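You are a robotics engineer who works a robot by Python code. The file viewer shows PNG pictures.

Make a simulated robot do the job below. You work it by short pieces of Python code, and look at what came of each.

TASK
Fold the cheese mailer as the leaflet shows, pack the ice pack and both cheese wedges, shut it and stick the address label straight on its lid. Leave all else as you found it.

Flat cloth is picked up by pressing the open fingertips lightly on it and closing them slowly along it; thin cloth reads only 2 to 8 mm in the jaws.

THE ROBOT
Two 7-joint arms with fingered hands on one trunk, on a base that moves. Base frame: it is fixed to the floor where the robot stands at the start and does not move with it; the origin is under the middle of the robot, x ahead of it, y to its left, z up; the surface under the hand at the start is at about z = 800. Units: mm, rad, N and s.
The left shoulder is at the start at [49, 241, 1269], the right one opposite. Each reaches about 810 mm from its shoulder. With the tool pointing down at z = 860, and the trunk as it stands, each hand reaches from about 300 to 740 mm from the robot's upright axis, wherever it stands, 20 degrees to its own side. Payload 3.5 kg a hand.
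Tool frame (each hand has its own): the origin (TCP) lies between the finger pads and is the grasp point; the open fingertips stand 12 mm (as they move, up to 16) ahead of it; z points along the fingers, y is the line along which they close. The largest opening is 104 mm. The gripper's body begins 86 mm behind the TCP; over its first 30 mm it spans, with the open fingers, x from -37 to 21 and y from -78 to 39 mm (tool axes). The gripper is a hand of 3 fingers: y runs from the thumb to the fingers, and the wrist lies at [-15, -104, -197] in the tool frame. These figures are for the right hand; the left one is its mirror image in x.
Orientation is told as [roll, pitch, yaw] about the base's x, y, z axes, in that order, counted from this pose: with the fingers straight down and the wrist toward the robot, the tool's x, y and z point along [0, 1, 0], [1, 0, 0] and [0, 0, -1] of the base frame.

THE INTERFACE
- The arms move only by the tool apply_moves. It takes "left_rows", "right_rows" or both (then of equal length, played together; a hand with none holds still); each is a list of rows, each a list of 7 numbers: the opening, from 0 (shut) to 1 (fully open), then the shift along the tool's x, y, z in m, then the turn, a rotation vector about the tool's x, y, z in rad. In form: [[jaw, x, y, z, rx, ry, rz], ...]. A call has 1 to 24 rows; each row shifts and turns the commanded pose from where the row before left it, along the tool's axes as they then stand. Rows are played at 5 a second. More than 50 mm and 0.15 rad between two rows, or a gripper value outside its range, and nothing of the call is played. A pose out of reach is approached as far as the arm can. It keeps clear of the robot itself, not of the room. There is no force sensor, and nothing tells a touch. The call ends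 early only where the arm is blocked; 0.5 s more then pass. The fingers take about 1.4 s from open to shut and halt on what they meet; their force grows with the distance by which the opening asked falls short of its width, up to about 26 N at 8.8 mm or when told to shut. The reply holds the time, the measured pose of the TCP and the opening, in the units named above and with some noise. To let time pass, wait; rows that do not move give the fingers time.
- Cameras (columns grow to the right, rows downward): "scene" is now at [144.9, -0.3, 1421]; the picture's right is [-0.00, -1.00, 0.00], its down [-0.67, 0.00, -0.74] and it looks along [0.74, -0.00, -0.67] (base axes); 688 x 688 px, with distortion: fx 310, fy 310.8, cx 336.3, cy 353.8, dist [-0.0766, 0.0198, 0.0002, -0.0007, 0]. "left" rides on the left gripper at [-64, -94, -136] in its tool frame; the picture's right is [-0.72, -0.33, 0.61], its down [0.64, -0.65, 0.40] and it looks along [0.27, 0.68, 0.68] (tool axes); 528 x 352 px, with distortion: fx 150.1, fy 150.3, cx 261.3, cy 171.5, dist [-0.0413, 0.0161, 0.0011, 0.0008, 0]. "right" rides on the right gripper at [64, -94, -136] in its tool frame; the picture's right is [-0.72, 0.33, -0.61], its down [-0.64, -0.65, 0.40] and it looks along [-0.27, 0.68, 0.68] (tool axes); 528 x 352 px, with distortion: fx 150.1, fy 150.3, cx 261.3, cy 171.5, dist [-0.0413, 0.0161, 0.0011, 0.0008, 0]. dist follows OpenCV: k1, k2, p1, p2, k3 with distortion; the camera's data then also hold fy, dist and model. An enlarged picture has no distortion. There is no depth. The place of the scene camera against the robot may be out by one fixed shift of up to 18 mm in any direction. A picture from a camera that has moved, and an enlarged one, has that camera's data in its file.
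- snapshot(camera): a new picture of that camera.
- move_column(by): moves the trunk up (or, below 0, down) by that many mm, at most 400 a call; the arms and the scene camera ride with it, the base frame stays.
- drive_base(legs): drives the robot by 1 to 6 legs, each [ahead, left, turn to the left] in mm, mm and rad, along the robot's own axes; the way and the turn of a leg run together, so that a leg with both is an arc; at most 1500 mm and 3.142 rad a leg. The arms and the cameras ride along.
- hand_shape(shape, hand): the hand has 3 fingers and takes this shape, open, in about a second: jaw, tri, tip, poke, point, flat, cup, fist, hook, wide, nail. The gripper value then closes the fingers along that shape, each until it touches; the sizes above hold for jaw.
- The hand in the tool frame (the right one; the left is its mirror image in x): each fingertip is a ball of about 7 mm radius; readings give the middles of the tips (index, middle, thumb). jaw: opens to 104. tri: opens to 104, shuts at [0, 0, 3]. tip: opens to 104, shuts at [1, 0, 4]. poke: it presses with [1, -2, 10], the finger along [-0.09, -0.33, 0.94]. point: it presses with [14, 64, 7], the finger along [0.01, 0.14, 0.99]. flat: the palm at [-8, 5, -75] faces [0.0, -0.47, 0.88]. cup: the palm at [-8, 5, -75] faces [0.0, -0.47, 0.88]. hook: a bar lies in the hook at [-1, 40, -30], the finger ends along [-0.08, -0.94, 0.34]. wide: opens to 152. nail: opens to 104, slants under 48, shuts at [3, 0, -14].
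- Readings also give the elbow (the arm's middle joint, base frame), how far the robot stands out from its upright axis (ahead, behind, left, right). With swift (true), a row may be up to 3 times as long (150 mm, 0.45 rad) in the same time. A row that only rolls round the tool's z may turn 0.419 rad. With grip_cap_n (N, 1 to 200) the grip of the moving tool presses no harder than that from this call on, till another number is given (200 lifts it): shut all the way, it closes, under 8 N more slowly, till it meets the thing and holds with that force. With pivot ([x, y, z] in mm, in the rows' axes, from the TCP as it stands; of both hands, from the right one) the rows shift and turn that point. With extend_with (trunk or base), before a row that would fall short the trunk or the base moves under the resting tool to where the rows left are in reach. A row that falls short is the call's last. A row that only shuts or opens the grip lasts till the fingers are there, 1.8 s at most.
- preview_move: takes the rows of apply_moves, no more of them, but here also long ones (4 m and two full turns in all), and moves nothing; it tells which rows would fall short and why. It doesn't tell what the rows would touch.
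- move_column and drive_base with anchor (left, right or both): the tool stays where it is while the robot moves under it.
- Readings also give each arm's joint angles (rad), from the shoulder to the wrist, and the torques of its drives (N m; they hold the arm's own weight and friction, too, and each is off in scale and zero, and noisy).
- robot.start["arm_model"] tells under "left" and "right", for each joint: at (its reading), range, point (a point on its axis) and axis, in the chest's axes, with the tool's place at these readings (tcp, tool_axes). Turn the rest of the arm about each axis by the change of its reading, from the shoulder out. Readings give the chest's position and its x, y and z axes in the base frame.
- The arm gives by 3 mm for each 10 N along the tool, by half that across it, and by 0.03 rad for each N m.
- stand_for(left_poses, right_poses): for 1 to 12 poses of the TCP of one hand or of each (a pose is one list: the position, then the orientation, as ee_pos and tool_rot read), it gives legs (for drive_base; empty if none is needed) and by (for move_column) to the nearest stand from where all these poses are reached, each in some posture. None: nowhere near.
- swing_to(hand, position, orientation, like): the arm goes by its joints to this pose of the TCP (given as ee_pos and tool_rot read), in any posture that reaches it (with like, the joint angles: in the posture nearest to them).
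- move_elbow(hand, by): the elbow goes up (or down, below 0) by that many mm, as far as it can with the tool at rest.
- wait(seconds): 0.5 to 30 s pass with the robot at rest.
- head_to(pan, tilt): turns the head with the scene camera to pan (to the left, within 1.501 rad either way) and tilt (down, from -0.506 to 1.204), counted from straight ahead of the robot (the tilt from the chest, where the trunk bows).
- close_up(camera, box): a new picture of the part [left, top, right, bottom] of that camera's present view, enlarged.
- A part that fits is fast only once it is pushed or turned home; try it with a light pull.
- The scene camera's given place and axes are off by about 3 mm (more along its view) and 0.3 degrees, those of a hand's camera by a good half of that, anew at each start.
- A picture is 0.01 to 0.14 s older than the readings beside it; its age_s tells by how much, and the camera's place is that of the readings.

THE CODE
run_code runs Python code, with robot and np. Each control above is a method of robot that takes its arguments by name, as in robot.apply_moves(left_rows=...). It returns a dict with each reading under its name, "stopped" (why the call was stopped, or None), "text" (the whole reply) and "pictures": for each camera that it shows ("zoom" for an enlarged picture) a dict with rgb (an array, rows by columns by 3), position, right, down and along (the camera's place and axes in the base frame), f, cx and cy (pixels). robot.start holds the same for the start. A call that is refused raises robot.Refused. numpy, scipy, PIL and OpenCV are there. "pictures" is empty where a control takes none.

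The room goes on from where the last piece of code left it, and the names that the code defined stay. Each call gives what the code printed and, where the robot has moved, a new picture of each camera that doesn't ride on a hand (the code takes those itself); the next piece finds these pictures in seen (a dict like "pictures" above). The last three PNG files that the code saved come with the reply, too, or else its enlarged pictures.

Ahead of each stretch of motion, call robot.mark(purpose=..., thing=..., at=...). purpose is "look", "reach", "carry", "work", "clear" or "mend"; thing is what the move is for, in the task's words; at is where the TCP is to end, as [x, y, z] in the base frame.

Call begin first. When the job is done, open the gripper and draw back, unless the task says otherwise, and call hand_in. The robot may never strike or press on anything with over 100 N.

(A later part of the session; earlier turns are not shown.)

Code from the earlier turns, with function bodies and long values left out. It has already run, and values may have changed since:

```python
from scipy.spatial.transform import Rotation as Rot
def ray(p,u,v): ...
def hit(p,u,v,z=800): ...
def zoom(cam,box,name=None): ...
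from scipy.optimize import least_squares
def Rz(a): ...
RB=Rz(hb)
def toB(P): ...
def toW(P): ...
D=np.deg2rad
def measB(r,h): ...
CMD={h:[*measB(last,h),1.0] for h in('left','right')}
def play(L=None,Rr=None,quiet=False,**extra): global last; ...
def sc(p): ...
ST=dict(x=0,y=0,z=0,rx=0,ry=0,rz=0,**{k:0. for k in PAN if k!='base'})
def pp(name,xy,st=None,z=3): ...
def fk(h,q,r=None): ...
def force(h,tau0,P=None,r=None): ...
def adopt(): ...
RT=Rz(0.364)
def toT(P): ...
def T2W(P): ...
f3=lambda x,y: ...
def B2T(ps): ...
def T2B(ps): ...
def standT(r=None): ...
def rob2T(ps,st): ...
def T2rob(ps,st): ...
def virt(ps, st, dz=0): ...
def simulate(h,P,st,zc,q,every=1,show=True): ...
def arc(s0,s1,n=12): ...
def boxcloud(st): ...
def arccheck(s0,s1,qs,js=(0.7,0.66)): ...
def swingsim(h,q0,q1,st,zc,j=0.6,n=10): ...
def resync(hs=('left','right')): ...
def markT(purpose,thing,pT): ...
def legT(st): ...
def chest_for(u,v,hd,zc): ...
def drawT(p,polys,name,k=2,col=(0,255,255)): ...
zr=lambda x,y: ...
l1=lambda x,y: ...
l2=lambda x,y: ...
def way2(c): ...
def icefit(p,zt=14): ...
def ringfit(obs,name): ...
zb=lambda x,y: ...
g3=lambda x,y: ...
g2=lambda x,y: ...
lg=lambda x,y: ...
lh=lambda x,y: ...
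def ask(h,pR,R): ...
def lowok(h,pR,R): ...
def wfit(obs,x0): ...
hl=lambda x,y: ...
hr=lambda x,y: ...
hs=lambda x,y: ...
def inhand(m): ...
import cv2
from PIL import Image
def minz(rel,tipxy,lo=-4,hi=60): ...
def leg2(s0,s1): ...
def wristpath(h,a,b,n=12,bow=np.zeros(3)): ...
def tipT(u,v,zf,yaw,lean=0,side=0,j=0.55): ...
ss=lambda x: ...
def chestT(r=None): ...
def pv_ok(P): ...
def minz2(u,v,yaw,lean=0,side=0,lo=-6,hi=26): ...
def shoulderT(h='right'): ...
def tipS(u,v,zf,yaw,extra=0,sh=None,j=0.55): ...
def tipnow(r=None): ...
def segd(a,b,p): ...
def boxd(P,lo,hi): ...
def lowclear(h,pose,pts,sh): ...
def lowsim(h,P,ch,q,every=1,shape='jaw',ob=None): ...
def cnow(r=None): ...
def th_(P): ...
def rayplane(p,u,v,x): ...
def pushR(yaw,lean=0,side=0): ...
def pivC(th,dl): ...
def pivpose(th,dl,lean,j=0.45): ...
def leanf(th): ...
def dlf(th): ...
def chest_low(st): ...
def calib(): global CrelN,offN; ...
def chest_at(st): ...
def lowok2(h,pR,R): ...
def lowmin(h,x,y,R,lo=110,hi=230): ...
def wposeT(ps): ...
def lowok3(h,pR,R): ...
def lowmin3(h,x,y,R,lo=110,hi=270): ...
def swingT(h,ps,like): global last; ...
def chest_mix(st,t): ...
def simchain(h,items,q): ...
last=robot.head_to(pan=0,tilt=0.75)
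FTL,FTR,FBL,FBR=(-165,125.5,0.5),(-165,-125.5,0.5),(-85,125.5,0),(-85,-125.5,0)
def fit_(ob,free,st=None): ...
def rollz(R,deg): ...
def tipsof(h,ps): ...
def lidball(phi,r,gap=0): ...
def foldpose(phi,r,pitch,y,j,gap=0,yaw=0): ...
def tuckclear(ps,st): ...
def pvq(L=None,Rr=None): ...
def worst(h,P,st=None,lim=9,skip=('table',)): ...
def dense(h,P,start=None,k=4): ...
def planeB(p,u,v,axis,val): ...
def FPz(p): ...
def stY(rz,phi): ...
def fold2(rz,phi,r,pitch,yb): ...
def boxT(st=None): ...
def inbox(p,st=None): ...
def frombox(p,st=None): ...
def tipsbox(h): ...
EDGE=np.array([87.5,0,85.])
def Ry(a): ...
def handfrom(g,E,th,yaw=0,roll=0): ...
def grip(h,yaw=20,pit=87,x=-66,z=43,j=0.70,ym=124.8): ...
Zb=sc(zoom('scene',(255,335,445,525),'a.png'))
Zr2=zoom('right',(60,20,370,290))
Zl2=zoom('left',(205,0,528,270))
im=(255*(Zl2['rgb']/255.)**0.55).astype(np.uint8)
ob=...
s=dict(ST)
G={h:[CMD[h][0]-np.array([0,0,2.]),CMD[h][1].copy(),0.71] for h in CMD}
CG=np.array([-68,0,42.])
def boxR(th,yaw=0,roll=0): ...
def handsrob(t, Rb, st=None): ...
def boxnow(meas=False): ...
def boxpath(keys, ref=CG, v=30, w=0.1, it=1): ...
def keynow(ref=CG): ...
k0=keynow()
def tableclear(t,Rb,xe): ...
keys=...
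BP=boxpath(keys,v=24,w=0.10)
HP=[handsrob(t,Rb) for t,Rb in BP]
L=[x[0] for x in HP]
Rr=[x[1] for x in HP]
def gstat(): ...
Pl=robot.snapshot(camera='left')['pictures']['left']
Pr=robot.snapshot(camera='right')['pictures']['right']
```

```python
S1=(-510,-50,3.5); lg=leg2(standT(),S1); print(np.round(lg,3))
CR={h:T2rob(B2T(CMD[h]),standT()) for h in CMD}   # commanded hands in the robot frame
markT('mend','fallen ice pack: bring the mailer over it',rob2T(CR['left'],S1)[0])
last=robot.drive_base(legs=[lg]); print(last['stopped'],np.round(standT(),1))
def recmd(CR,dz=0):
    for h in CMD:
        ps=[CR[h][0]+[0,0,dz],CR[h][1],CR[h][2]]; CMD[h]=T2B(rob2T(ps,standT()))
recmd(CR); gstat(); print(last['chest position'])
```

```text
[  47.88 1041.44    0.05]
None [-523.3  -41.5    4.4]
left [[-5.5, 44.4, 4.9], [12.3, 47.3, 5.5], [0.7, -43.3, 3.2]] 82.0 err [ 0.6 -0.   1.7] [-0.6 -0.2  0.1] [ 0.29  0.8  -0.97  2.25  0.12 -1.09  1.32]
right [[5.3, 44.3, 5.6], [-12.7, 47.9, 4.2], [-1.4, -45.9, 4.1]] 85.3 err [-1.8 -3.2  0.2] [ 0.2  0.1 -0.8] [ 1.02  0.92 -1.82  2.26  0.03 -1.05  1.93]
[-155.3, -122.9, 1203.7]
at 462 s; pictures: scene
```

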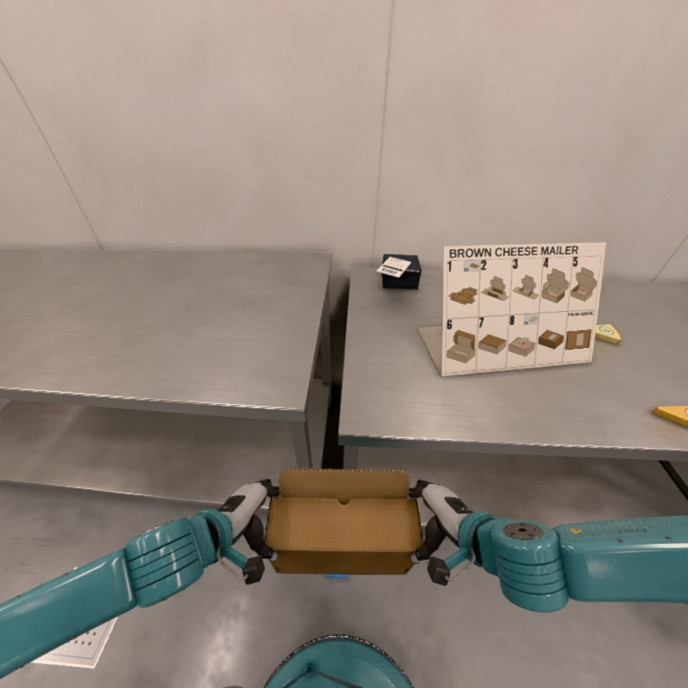

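```python
k0=keynow(); print(np.round(np.r_[k0[0],k0[1:]],1))
BP=boxpath([k0,((345,0,570),90,-0.9,0)],v=30,it=0)
HP=[handsrob(t,Rb) for t,Rb in BP]; L=[x[0] for x in HP]; Rr=[x[1] for x in HP]
r_=pvq(L,Rr); print(r_)
if r_.startswith('every'):
    robot.mark(purpose='mend',thing='fallen ice pack: lower the mailer behind it',at=[float(v) for v in toW(L[-1][0])-[0,0,300]])
    play(L,Rr,quiet=True); gstat()
    CR={h:T2rob(B2T(CMD[h]),standT()) for h in CMD}; z0={h:last[h+'_ee_pos'][2] for h in CMD}
    print(last['trunk travel left (down, up)'])
    last=robot.move_column(by=-298); print(last['stopped'],np.round(standT(),1),[round(last[h+'_ee_pos'][2]-z0[h],1) for h in CMD],last['trunk travel left (down, up)'])
    recmd(CR,np.mean([last[h+'_ee_pos'][2]-z0[h] for h in CMD])); gstat(); print(last['chest position'])
```

```text
[352.  -0. 780.  90.  -0.   0.]
every row is in reach
left [[-5.5, 44.4, 4.9], [12.3, 47.3, 5.5], [0.7, -43.3, 3.2]] 82.2 err [-1.5  0.9 -0.1] [-0.6  0.1  0.4] [ 0.18  0.49 -0.99  1.4  -0.2  -0.45  1.38]
right [[5.3, 44.3, 5.6], [-10.3, 48.1, 4.9], [-2.1, -45.6, 4.1]] 87.1 err [-1.9 -1.5 -1. ] [ 0.5  0.2 -1.2] [ 0.64  0.58 -1.78  1.41 -0.46 -0.64  2.29]
[-298.0, 456.0]
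None [-523.3  -41.3    4.4] [-297.6, -296.4] [0.0, 754.0]
left [[-5.3, 43.7, 5.0], [12.5, 48.1, 4.4], [0.7, -43.3, 3.2]] 81.5 err [-1.4  0.9 -0.7] [-0.5  0.2  0.4] [-0.04  0.28 -0.47  1.62 -0.13 -0.35  0.74]
right [[5.8, 43.0, 4.9], [-11.0, 47.4, 4.5], [-0.8, -45.8, 3.4]] 86.0 err [-2.  -2.7 -0.4] [ 0.3  0.2 -1.2] [ 0.02  0.42 -0.65  1.62 -0.5  -0.4   1.31]
[-43.4, -69.8, 906.8]
at 468 s; pictures: scene
```

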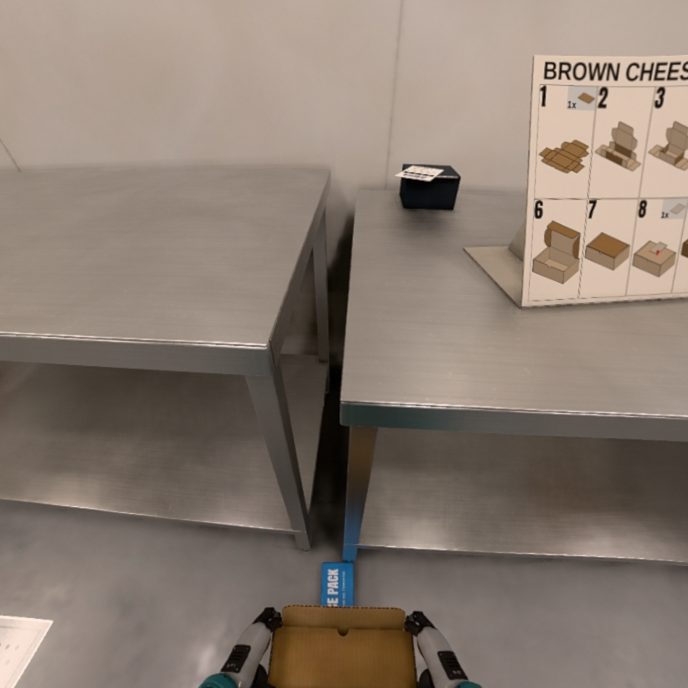

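```python
calib()
Pl=robot.snapshot(camera='left')['pictures']['left']; Pr=robot.snapshot(camera='right')['pictures']['right']
Image.fromarray(cv2.resize(Pl['rgb'],None,fx=2,fy=2,interpolation=cv2.INTER_CUBIC)).save('a.png')
Image.fromarray(cv2.resize(Pr['rgb'],None,fx=2,fy=2,interpolation=cv2.INTER_CUBIC)).save('b.png')
Zs=sc(zoom('scene',(280,520,400,640),'c.png'))
print(np.round(toT(Zs['position']),1)+[0,0,800]); print([(np.round(t,1),np.round(Rot.from_matrix(R).as_euler('ZXY',degrees=True),1)) for t,R in boxnow(True)])
```

```text
[-189.1   -4.6 1041. ]
[(array([302.3,   0.7, 205.4]), array([-0.5, -0.5, 90.3])), (array([302.9,  -0.6, 205.3]), array([-2.1,  0.3, 90.1]))]
at 468 s; pictures: a.png, b.png, c.png
```

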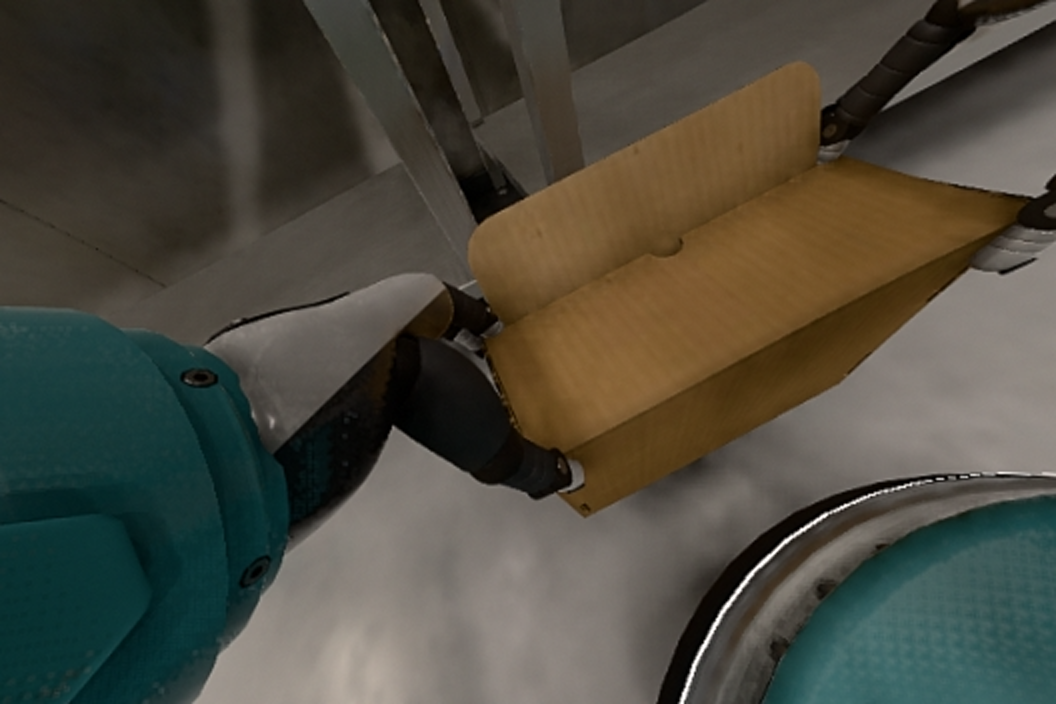

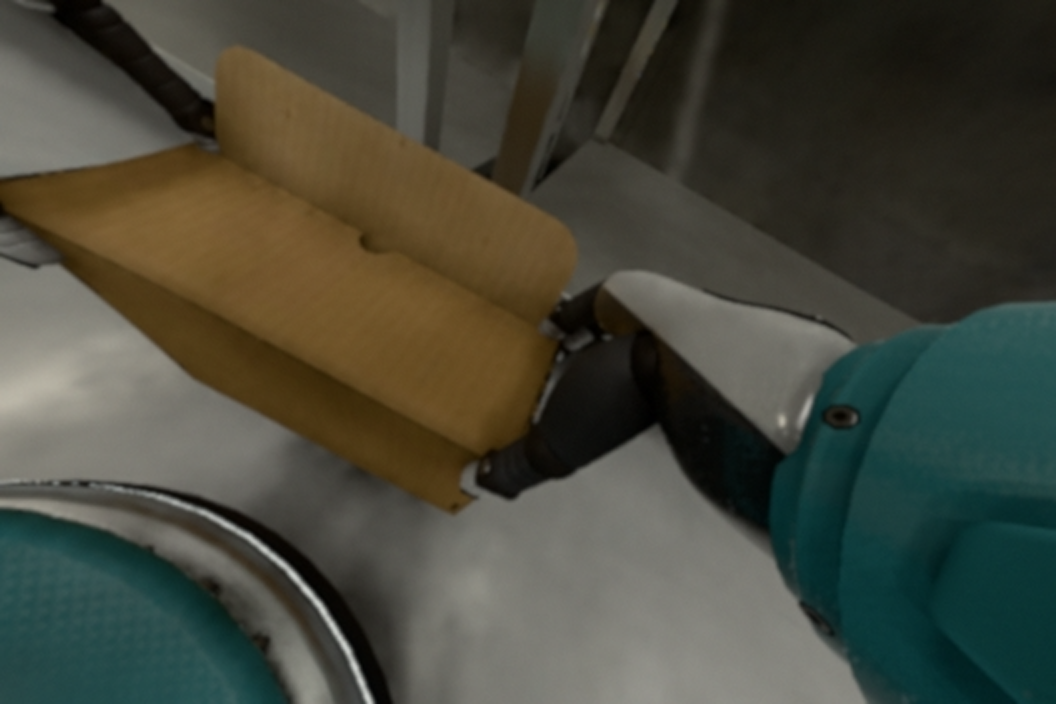

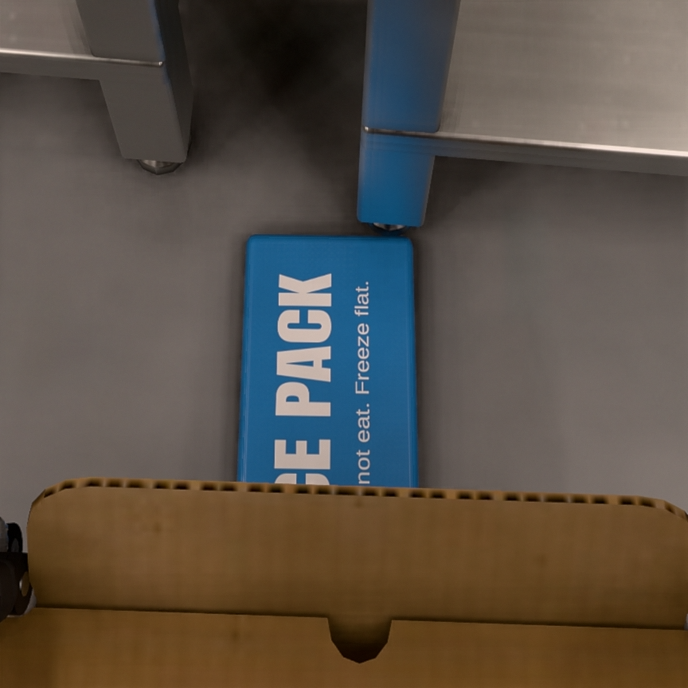

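```python
def rob2W(P):
    st=standT(); P=np.array(P,float); return T2W(P@Rz(D(st[2])).T+[st[0],st[1],-800])
def W2rob(P):
    st=standT(); return (toT(P)-np.array([st[0],st[1],-800]))@Rz(D(st[2]))
S0=dict(ST,x=0,y=0,z=0,rx=0,ry=0,rz=0)
def heldfit(ob):
    t0,R0=boxnow()[0]
    def res(x):
        Rb=Rot.from_rotvec(x[3:]/100).as_matrix()@R0; out=[]
        for (p,u,v),q in ob:
            o,d=ray(p,u,v); w=rob2W(t0+x[:3]+Rb@np.array(q,float))-o; out+=list(w-d*(w@d))
        return out
    f=least_squares(res,np.zeros(6)); x=f.x; Rb=Rot.from_rotvec(x[3:]/100).as_matrix()@R0
    print('d',np.round(x[:3],1),np.round(np.rad2deg(x[3:]/100),2),'edge',np.round(t0+x[:3]+Rb@EDGE,1),'cmd',np.round(t0+R0@EDGE,1),'res',np.round(np.linalg.norm(np.array(res(x)).reshape(-1,3),axis=1),1))
    return t0+x[:3],Rb
qFTL=pp('front',FTL,S0); qFTR=pp('front',FTR,S0); print(qFTL)
Zl=zoom('left',(230,60,440,270)); Zr=zoom('right',(85,60,295,270))
Image.fromarray(cv2.resize(Zl['rgb'],None,fx=2,fy=2,interpolation=cv2.INTER_CUBIC)).save('a.png'); Image.fromarray(cv2.resize(Zr['rgb'],None,fx=2,fy=2,interpolation=cv2.INTER_CUBIC)).save('b.png')
for uv in ((247,236),(413,238),(237,482),(420,486),(389,231)): print(uv,np.round(W2rob(hit(Zs,*uv,9)),1),np.round(toT(hit(Zs,*uv,9)),1))
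```

```text
[-90.19 125.5   81.34]
(247, 236) [558.2  52.2   9. ] [  29.2   53.7 -791. ]
(413, 238) [557.5 -37.7   9. ] [  35.5  -36.  -791. ]
(237, 482) [455.8  53.4   9. ] [ -72.9   47.  -791. ]
(420, 486) [454.5 -37.1   9. ] [ -67.2  -43.4 -791. ]
(389, 231) [560.7 -24.8   9. ] [  37.6  -22.9 -791. ]
at 468 s; pictures: a.png, b.png
```

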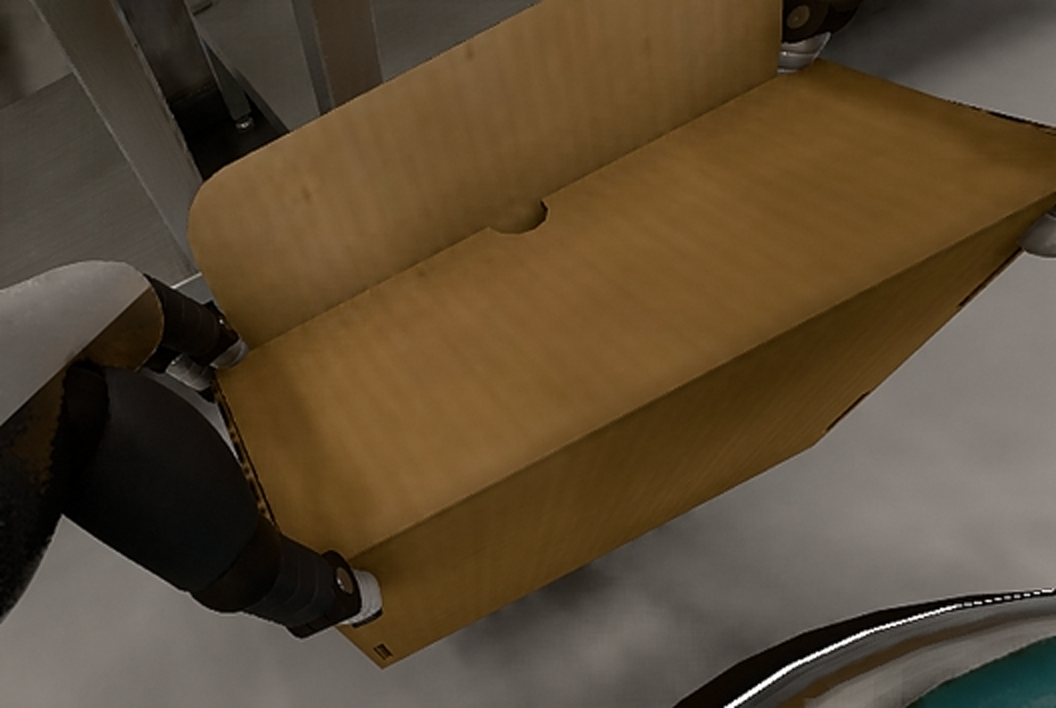

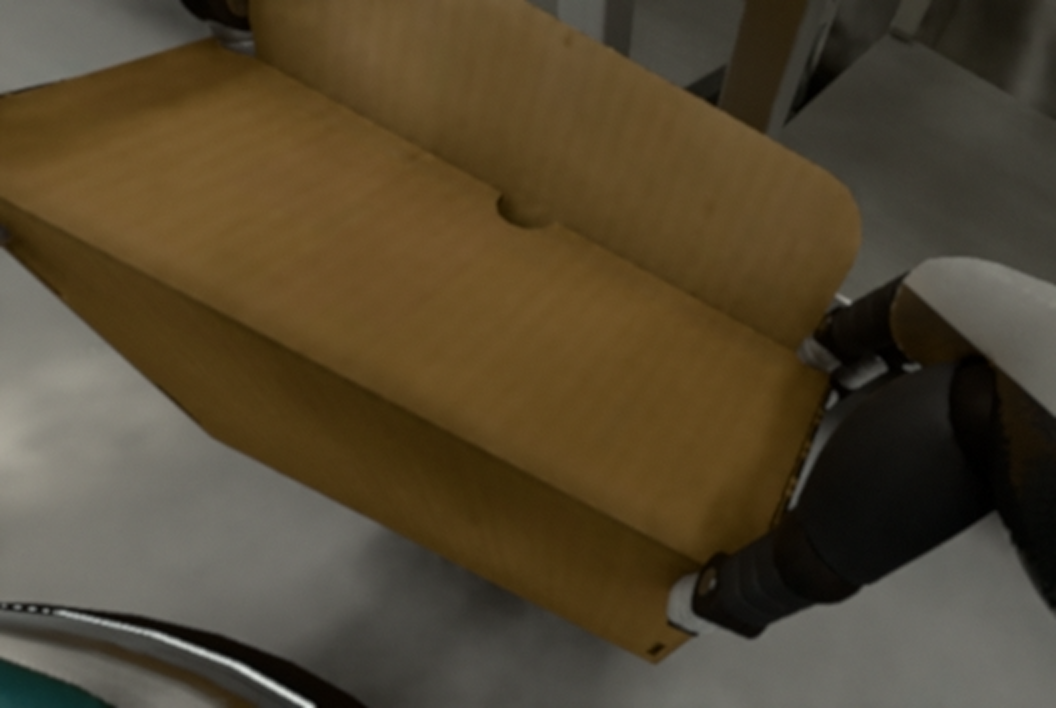

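```python
ob=[((Zl,385/2,668/2),(86,129.5,0)),((Zl,815/2,445/2),(86,-129.5,0)),((Zl,214/2,370/2),qFTL),((Zl,822/2,58/2),qFTR),
    ((Zr,656/2,664/2),(86,-129.5,0)),((Zr,210/2,435/2),(86,129.5,0)),((Zr,830/2,375/2),qFTR),((Zr,212/2,40/2),qFTL)]
tb,Rb=heldfit(ob)
ob2=ob+[((Zs,330,617),(-89.5,11,82)),((Zs,392,620),(-89.5,-11,82))]
tb2,Rb2=heldfit(ob2)
print(np.round(Rot.from_matrix(Rb).as_euler('ZXY',degrees=True),2))
```

```text
d [ 0.8 -1.6  3.1] [ 0.86  0.35 -0.15] edge [388.2  -1.4 120.1] cmd [388.   -0.9 117.5] res [1.5 0.2 1.8 0.7 0.5 1.5 1.1 0.7]
d [ 0.9 -0.9  3.1] [ 0.62  0.43 -0.26] edge [388.2  -1.3 119.9] cmd [388.   -0.9 117.5] res [1.7 0.  1.1 1.  0.7 1.6 1.9 0.6 0.6 1.4]
[-1.05  0.85 90.37]
at 468 s; pictures: none, as the robot has not moved
```

```python
def epath(keys,**kw):
    BP=boxpath([keynow(EDGE)]+keys,ref=EDGE,**kw); HP=[handsrob(t,Rb) for t,Rb in BP]
    return [x[0] for x in HP],[x[1] for x in HP]
L,Rr=epath([((398,-14,30),90,-0.4,-0.4),((402,-15,12),90,-0.4,-0.4)],v=20,it=0)
r_=pvq(L,Rr); print(len(L),r_)
L2,R2=epath([((432,-15,4),87,-0.4,-0.4)],v=25,it=0); print(pvq(L2,R2))
if r_.startswith('every'):
    play(L,Rr,quiet=True); gstat()
    Zs=sc(zoom('scene',(280,520,420,660),'c.png'))
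    Zl=zoom('left',(230,60,440,270)); Zr=zoom('right',(85,60,295,270))
    Image.fromarray(cv2.resize(Zl['rgb'],None,fx=2,fy=2,interpolation=cv2.INTER_CUBIC)).save('a.png'); Image.fromarray(cv2.resize(Zr['rgb'],None,fx=2,fy=2,interpolation=cv2.INTER_CUBIC)).save('b.png')
```

```text
6 every row is in reach
every row is in reach
left [[-5.7, 43.7, 5.3], [11.9, 46.8, 5.2], [0.7, -43.3, 3.2]] 82.3 err [-1.  -0.6 -0.1] [-0.4  0.   0.2] [ 0.25  0.06 -0.41  0.86 -0.19  0.06  0.7 ]
right [[4.8, 42.9, 5.8], [-12.2, 46.9, 4.7], [-0.8, -45.8, 3.4]] 84.5 err [-0.8 -4.1 -1.2] [ 0.2 -0.1 -1.3] [ 0.2   0.1  -0.33  0.92 -0.73  0.07  1.22]
at 470 s; pictures: scene, c.png, a.png, b.png
```

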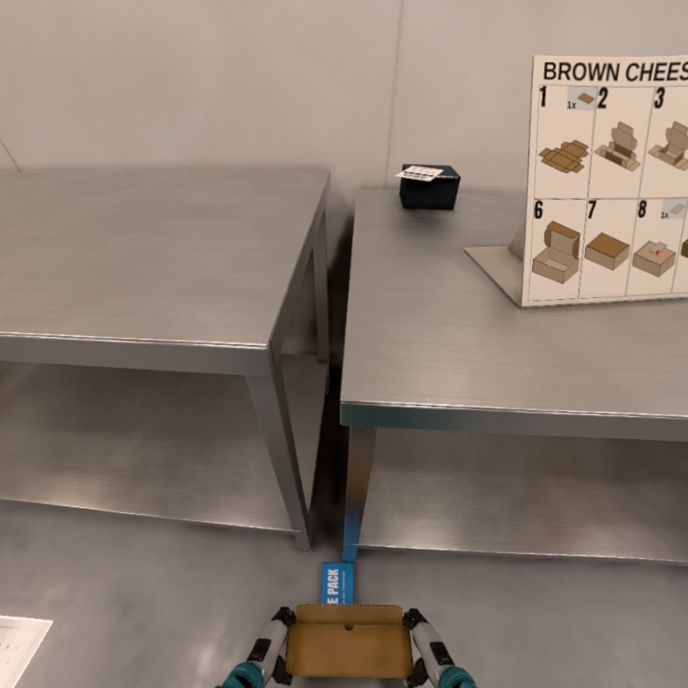

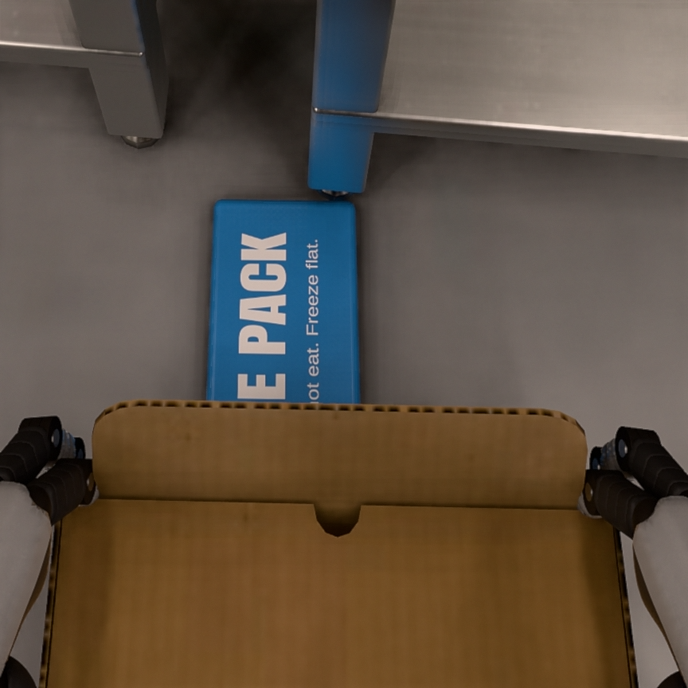

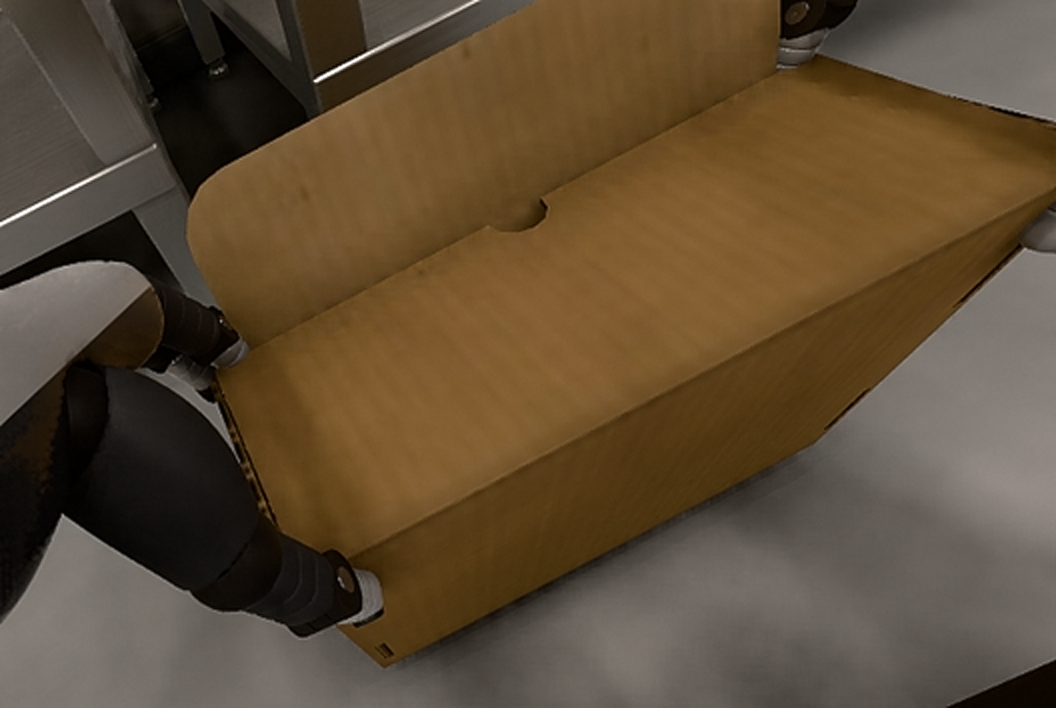

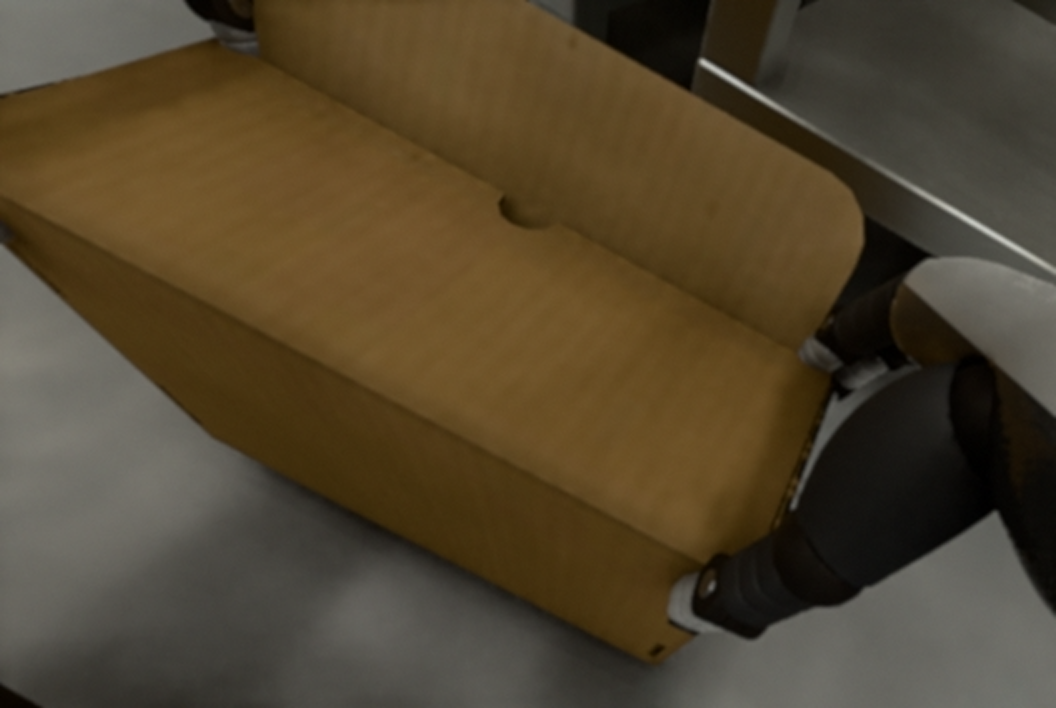

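```python
def corners_ob(a,b):
    return [((Zl,a[0]/2,a[1]/2),(86,129.5,0)),((Zl,a[2]/2,a[3]/2),(86,-129.5,0)),((Zl,a[4]/2,a[5]/2),qFTL),((Zl,a[6]/2,a[7]/2),qFTR),
    ((Zr,b[0]/2,b[1]/2),(86,-129.5,0)),((Zr,b[2]/2,b[3]/2),(86,129.5,0)),((Zr,b[4]/2,b[5]/2),qFTR),((Zr,b[6]/2,b[7]/2),qFTL)]
ob=corners_ob((387,667,815,443,214,368,820,54),(657,664,212,435,832,375,215,40))
tb,Rb=heldfit(ob); print(np.round(Rot.from_matrix(Rb).as_euler('ZXY',degrees=True),2))
tb2,Rb2=heldfit(ob+[((Zs,313,503),(-89.5,11,82)),((Zs,361,505),(-89.5,-11,82))])
Zs0,Zl0,Zr0=Zs,Zl,Zr
tq0={h:np.array(last[h+'_joint torques']) for h in CMD}
err0={h:(measB(last,h)[0]-CMD[h][0],Rot.from_matrix(measB(last,h)[1]@CMD[h][1].T).as_rotvec()) for h in CMD}
print(tq0)
```

```text
d [ 1.5 -2.4  2.7] [ 1.07  0.4  -0.19] edge [402.9 -16.   14.1] cmd [402. -15.  12.] res [2.8 1.6 1.5 1.5 1.7 2.5 1.2 0.8]
[-0.59  0.67 90.41]
d [ 1.6 -1.7  2.7] [ 0.8   0.46 -0.31] edge [402.9 -15.9  14. ] cmd [402. -15.  12.] res [3.2 1.4 0.7 1.8 1.8 2.4 1.6 0.9 1.2 1. ]
{'left': array([-0.06, -5.3 , -2.04,  3.52, -0.16,  1.15, -0.07]), 'right': array([ 0.26, -3.34, -2.43,  4.46,  0.11,  1.32,  0.06])}
at 470 s; pictures: none, as the robot has not moved
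```

```python
def loadrep():
    Rr_=Rz(D(standT()[2])).T@RT.T
    for h in CMD:
        p,R=measB(last,h); dp=p-CMD[h][0]-err0[h][0]; dr=Rot.from_matrix(R@CMD[h][1].T).as_rotvec()-err0[h][1]
        Ew=rob2W(keynow(EDGE)[0]); F=force(h,tq0[h],Ew)[0]
        print(h,'dp',np.round(Rr_@RB@dp,1),'dr',np.round(np.rad2deg(Rr_@RB@dr),1),'F',np.round(Rr_@F,1),last[h+'_fingertips'])
def shots():
    global Zs,Zl,Zr
    Zs=sc(zoom('scene',(280,520,420,660),'c.png'))
    Zl=zoom('left',(230,60,440,270)); Zr=zoom('right',(85,60,295,270))
    Image.fromarray(cv2.resize(Zl['rgb'],None,fx=2,fy=2,interpolation=cv2.INTER_CUBIC)).save('a.png'); Image.fromarray(cv2.resize(Zr['rgb'],None,fx=2,fy=2,interpolation=cv2.INTER_CUBIC)).save('b.png')
robot.mark(purpose='mend',thing='fallen ice pack: tip it up against the table leg',at=[float(v) for v in rob2W((470,100,300))])
L,Rr=epath([((408,-15,5),90,-0.3,-0.6),((415,-15,5),90,-0.3,-0.6),((422,-15,5.4),89.4,-0.3,-0.6)],v=5,it=0)
play(L,Rr,quiet=True); loadrep(); shots()
```

```text
left dp [ 1.2 -0.9 -1.2] dr [ 0.1  0.1 -0.1] F [-0.1  1.2 -0.3] [[-5.1, 42.8, 5.2], [11.9, 46.8, 5.2], [0.7, -43.3, 3.2]]
right dp [-1.7  0.1 -0.3] dr [0.2 0.1 0.4] F [ 0.1 -0.9  0.7] [[4.8, 42.9, 5.8], [-12.2, 46.9, 4.7], [-0.8, -45.8, 3.4]]
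at 471 s; pictures: scene, c.png, a.png, b.png
```

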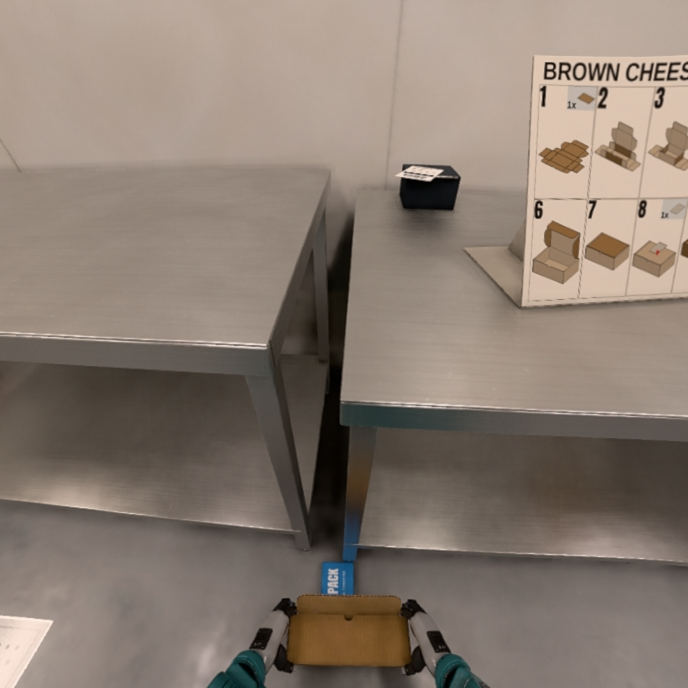

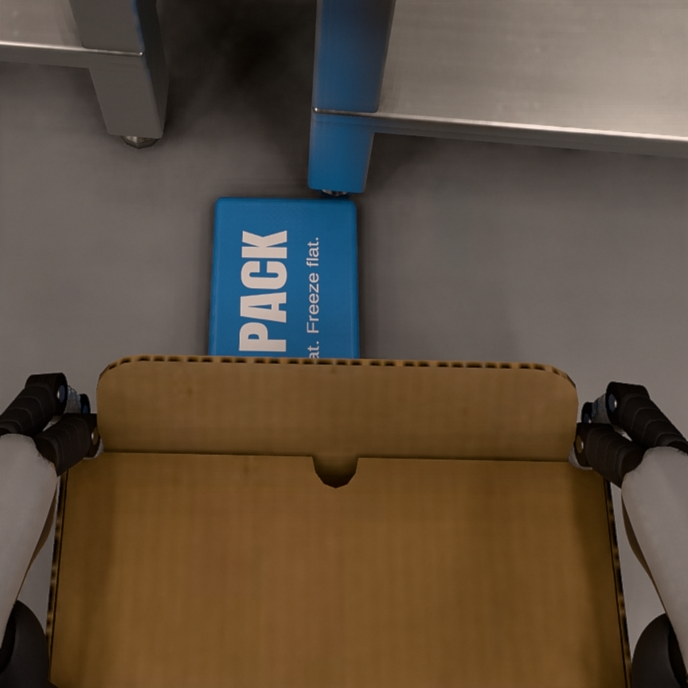

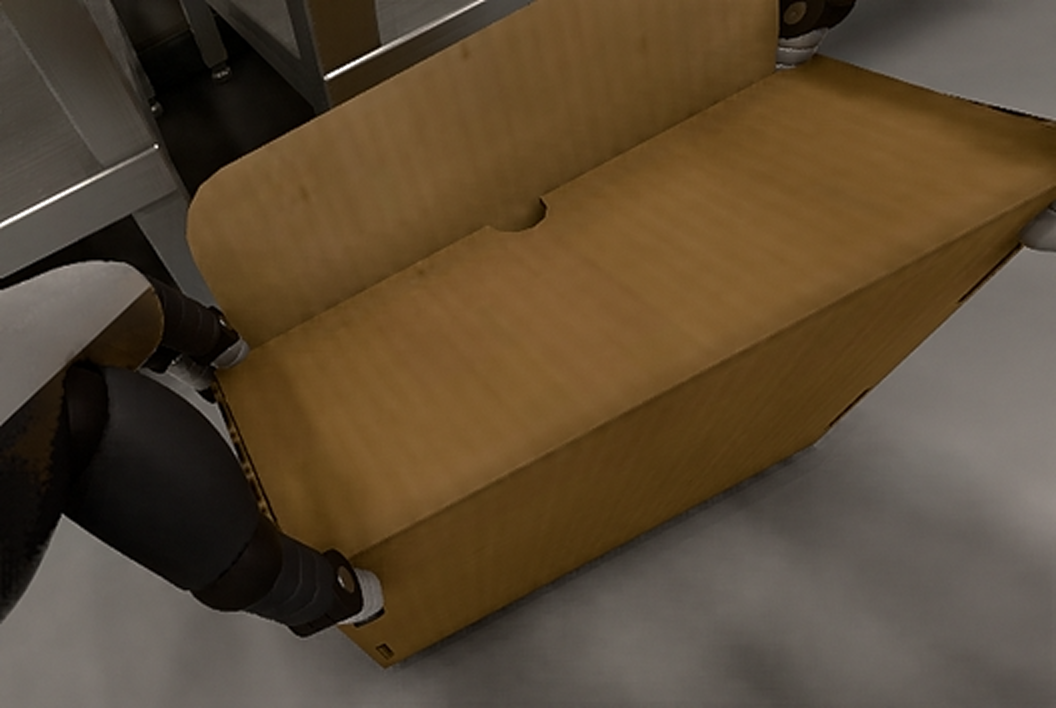

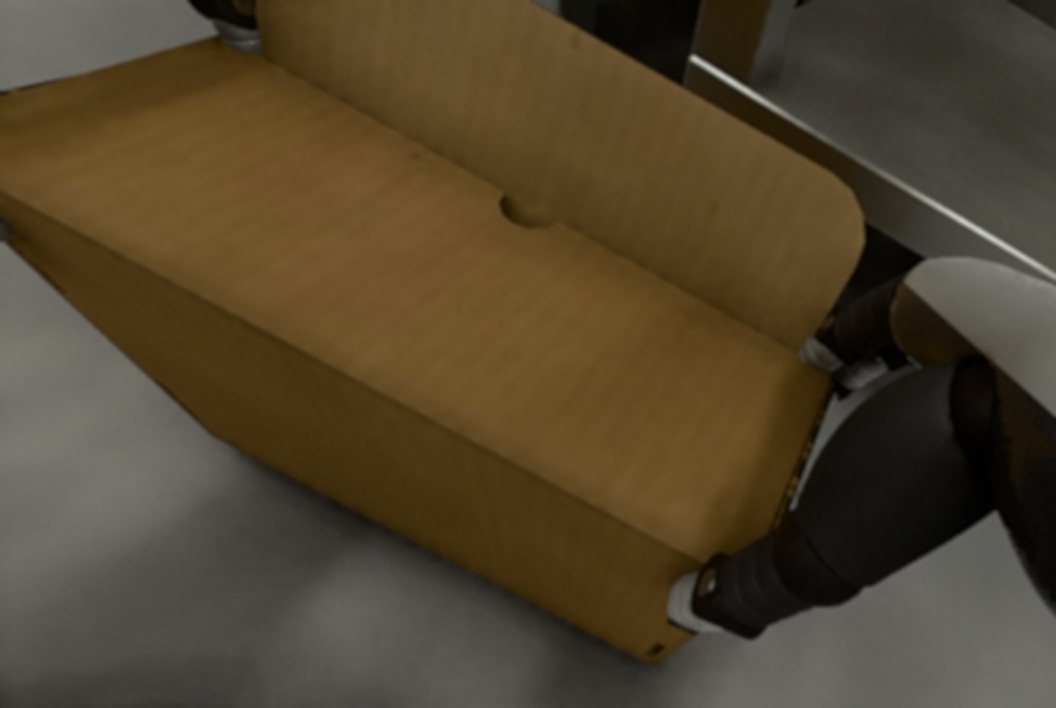

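```python
L,Rr=epath([((433,-15,7.4),86.7,-0.3,-0.6)],v=4,it=0)
play(L,Rr,quiet=True); loadrep(); shots()
```

```text
left dp [-2.5 -0.2 -1. ] dr [-0.1  1.2  0.1] F [-0.2 -0.6  1. ] [[-4.7, 42.2, 4.8], [11.9, 46.8, 5.2], [0.8, -45.4, 4.5]]
right dp [-3.4  1.1 -2.3] dr [0.3 1.1 0.4] F [ 0.9 -1.3 -0.2] [[4.7, 41.7, 4.8], [-10.8, 46.0, 5.6], [0.6, -46.5, 4.0]]
at 473 s; pictures: scene, c.png, a.png, b.png
```

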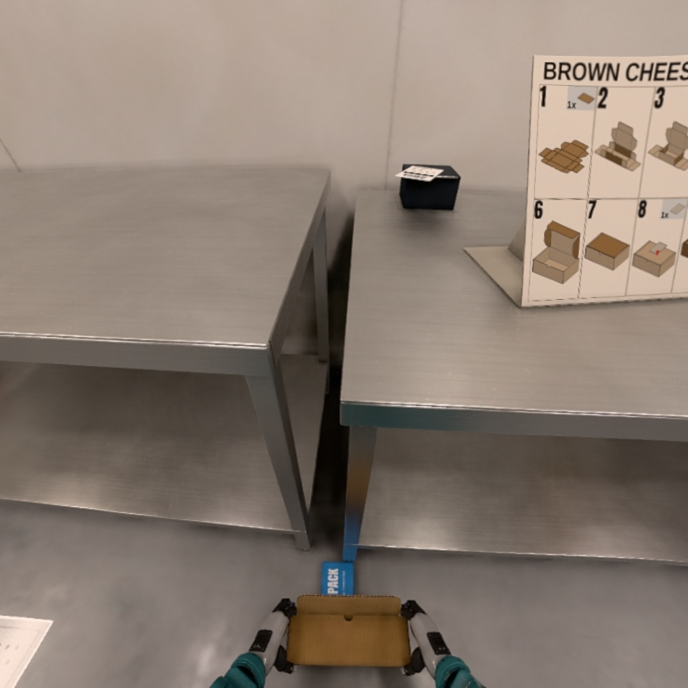

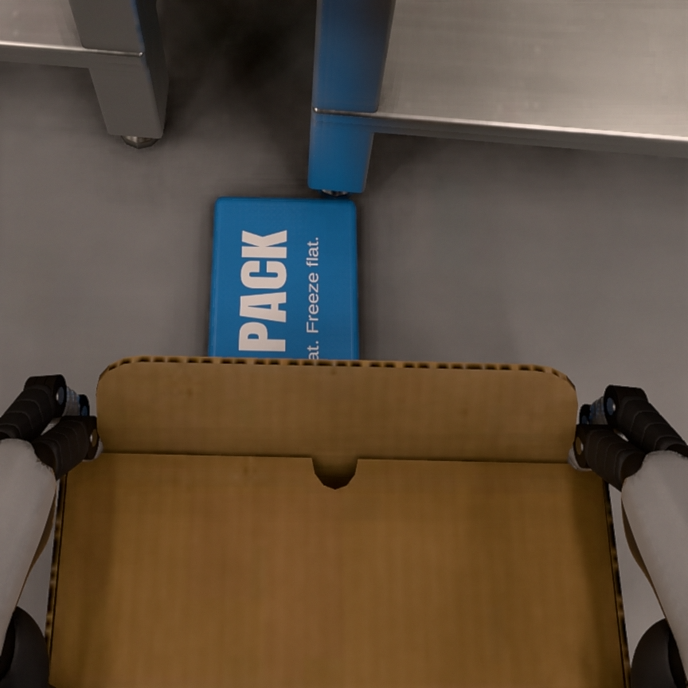

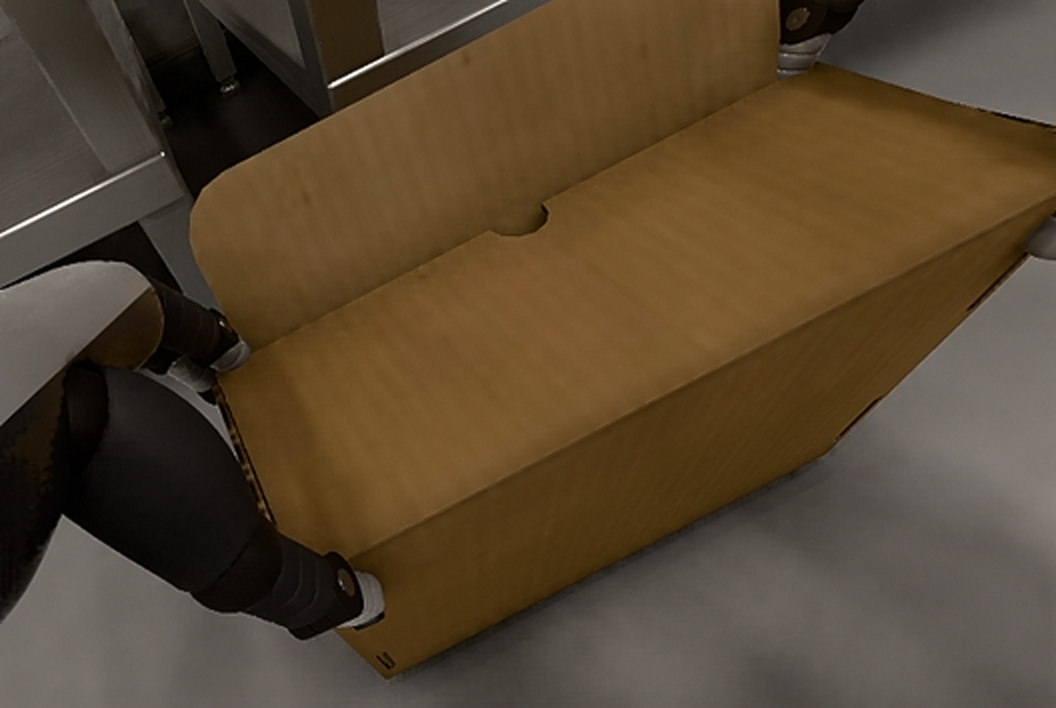

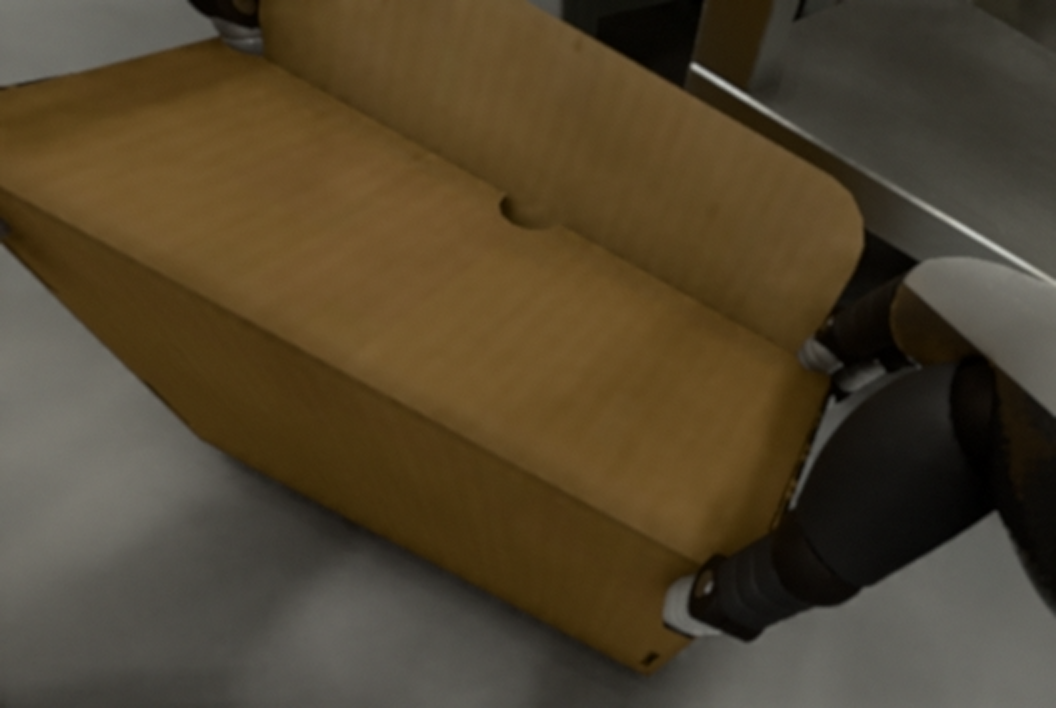

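```python
Ew=rob2W(keynow(EDGE)[0]); fw=rob2W((1,0,0))-rob2W((0,0,0))
for h in CMD:
    p,R,pts,axs=fk(h,last[h+'_joint angles'],last); J=np.cross(axs,(Ew-pts)/1000)
    print(h,'dtau',np.round(np.array(last[h+'_joint torques'])-tq0[h],2),'per 5 N',np.round(5*J@fw,2),np.round(last[h+'_joint angles'],2))
ob=corners_ob((388,679,826,454,217,373,822,62),(650,673,200,437,830,375,220,39))
tb,Rb=heldfit(ob); print(np.round(Rot.from_matrix(Rb).as_euler('ZXY',degrees=True),2))
```

```text
left dtau [ 3.9  -0.26  0.64  1.24  0.01  0.97  0.03] per 5 N [ 0.44 -1.02  7.12 -0.58  6.59 -2.06  6.14] [ 0.34  0.02 -0.36  0.69 -0.2   0.17  0.66]
right dtau [ 3.68 -2.74  0.09  0.9  -0.11  0.63 -0.09] per 5 N [ 0.44  0.93 -4.75 -1.16 -4.2  -0.12 -3.47] [ 0.28  0.02 -0.18  0.77 -0.76  0.19  1.08]
d [-6.7 -2.3  2.6] [ 1.22  3.12 -0.28] edge [421.7 -15.9   5.2] cmd [433.  -15.    7.4] res [2.1 1.8 1.9 1.8 1.7 2.2 2.  1.2]
[-0.58  0.59 89.83]
at 473 s; pictures: none, as the robot has not moved
```

```python
def pushF(Er=None):
    Er=keynow(EDGE)[0] if Er is None else np.array(Er,float); o=[]
    Rr_=Rz(D(standT()[2])).T@RT.T@RB
    for h in CMD:
        F,res=force(h,tq0[h],toB(rob2W(Er))); o.append(Rr_@F)
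    return np.round(o,1).tolist()
print(pushF((421,-15,6)))
for h in CMD:
    p,R,pts,axs=fk(h,last[h+'_joint angles'],last); J=np.cross(axs,(toB(Ew)-pts)/1000); print(np.round(5*J@(RB.T@fw),2))
```

```text
[[5.0, -1.4, -3.8], [5.9, 5.4, -8.7]]
[ 4.45 -0.21  1.34  2.8   0.5   1.38  0.28]
[ 4.45 -0.24  1.17  2.92  0.65  0.71  0.31]
at 473 s; pictures: none, as the robot has not moved
```

```python
XF=559.7; SS=5.6; LP=138.
def arckey(phi,N,lam,extra=0):
    f=D(phi); P=np.array([XF-LP*np.cos(f)-(14-SS)*np.sin(f),LP*np.sin(f)+SS*np.cos(f)])
    psi=D(70.7-lam); u=np.array([-np.cos(psi),np.sin(psi)]); Q=P+275*u
    dth=0.0078*N*np.sin(psi-f); da=N*np.cos(psi-f)/1.7+extra
    a=psi-dth; Ec=Q-(275+da)*np.array([-np.cos(a),np.sin(a)])
    return (np.array([Ec[0]-0.9,-15,Ec[1]-2.1]),90-lam-np.rad2deg(dth)-0.4,-0.3,-0.6)
Nof=lambda phi: float(np.interp(phi,[0,40,60,70,80,88],[11,11,11,9,6,3]))
Lof=lambda phi: float(np.interp(phi,[0,40,78,90],[0,0,11,12]))
print('now',np.round(np.r_[arckey(0,6.4,0)[0],arckey(0,6.4,0)[1]],1))
for phi in (0,5,12,20,30,40,50,60,70,80,88):
    k=arckey(phi,Nof(phi),Lof(phi)); print(phi,np.round(k[0],1),round(k[1],1))
def keys2hands(keys):
    HP=[handsrob(np.array(k[0])-boxR(*k[1:])@EDGE,boxR(*k[1:])) for k in keys]; return [x[0] for x in HP],[x[1] for x in HP]
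L,Rr=keys2hands([arckey(p_,Nof(p_),Lof(p_)) for p_ in np.linspace(0,88,20)]); print(pvq(L,Rr))
for h,P in (('left',L),('right',Rr)): lowsim(h,[B2T(x) for x in P],chestT(),last[h+'_joint angles'],every=9)
```

```text
now [433.4 -15.    6.9  86.9]
0 [442.4 -15.    9.7] 85.0
5 [441.7 -15.   21. ] 85.1
12 [442.2 -15.   36.3] 85.4
20 [444.9 -15.   53.2] 85.8
30 [451.3 -15.   72.7] 86.4
40 [461. -15.  90.] 87.1
50 [472.8 -15.  104.4] 85.2
60 [487.1 -15.  115.3] 83.4
70 [503.7 -15.  123.6] 81.5
80 [524.3 -15.  129.6] 79.4
88 [543.7 -15.  133.1] 78.4
every row is in reach
0 [ 0.35 -0.01 -0.31  0.64 -0.21  0.25  0.59] 0.0 el [-368.  202.  595.] {}
9 [ 0.16  0.19 -0.46  1.35 -0.1  -0.25  0.68] 0.0 el [-429.  252.  606.] {}
18 [ 0.19  0.17 -0.42  1.39 -0.15 -0.2   0.67] 0.0 el [-420.  248.  604.] {'nleg': ('middle', 63)}
19 [ 0.21  0.16 -0.42  1.38 -0.14 -0.2   0.67] 0.0 el [-413.  248.  602.] {'nleg': ('middle', 54)}
0 [ 0.29 -0.02 -0.11  0.74 -0.76  0.25  0.99] 0.0 el [-348. -259.  596.] {}
9 [ 0.22  0.38 -0.65  1.4  -0.42 -0.29  1.24] 0.0 el [-363. -363.  615.] {}
18 [ 0.23  0.35 -0.58  1.44 -0.51 -0.25  1.23] 0.0 el [-359. -356.  612.] {}
19 [ 0.26  0.34 -0.58  1.42 -0.51 -0.25  1.23] 0.0 el [-353. -355.  610.] {}
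at 473 s; pictures: scene
```

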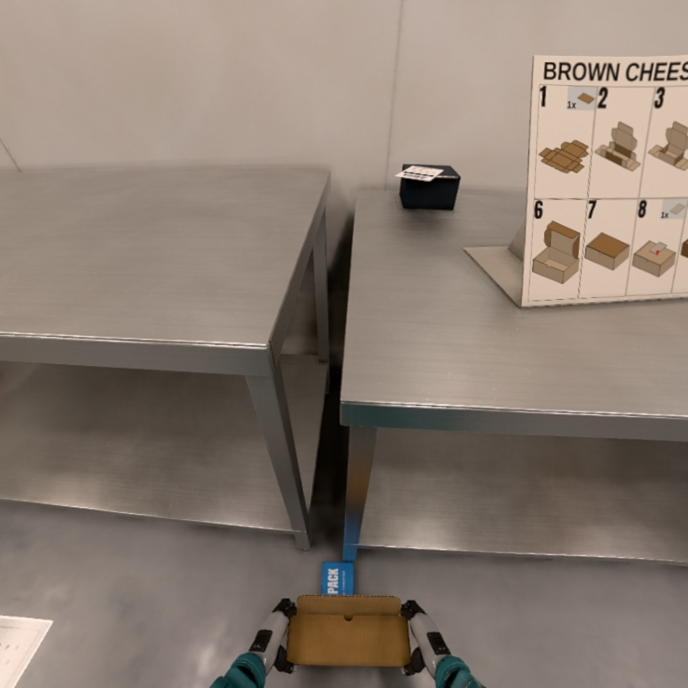

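```python
keys=[arckey(0,8.7,0),arckey(0,11,0)]+[arckey(p_,11,0) for p_ in (0.3,2,5,9,14)]
L,Rr=keys2hands(keys); play(L,Rr,quiet=True)
Zs=sc(zoom('scene',(280,520,420,660),'c.png'))
Zl=zoom('left',(230,60,440,270)); Zr=zoom('right',(85,60,295,270))
Image.fromarray(cv2.resize(Zl['rgb'],None,fx=2,fy=2,interpolation=cv2.INTER_CUBIC)).save('a.png'); Image.fromarray(cv2.resize(Zr['rgb'],None,fx=2,fy=2,interpolation=cv2.INTER_CUBIC)).save('b.png')
def loadrep():
    Rr_=Rz(D(standT()[2])).T@RT.T
    for h in CMD:
        p,R=measB(last,h); dp=p-CMD[h][0]-err0[h][0]; dr=Rot.from_matrix(R@CMD[h][1].T).as_rotvec()-err0[h][1]
        print(h,'dp',np.round(Rr_@RB@dp,1),'dr',np.round(np.rad2deg(Rr_@RB@dr),1),last[h+'_fingertips'])
    print(pushF())
loadrep()
```

```text
left dp [-3.  -0.6 -2.8] dr [0.  1.2 0. ] [[-4.7, 42.2, 4.8], [11.7, 45.0, 4.6], [0.0, -45.7, 3.8]]
right dp [-5.2 -0.6 -3.7] dr [-0.1  1.8  0. ] [[5.5, 40.7, 5.1], [-10.7, 44.8, 5.8], [-0.2, -48.1, 4.4]]
[[5.2, 1.2, 0.5], [4.9, -0.4, 1.2]]
at 475 s; pictures: scene, c.png, a.png, b.png
```

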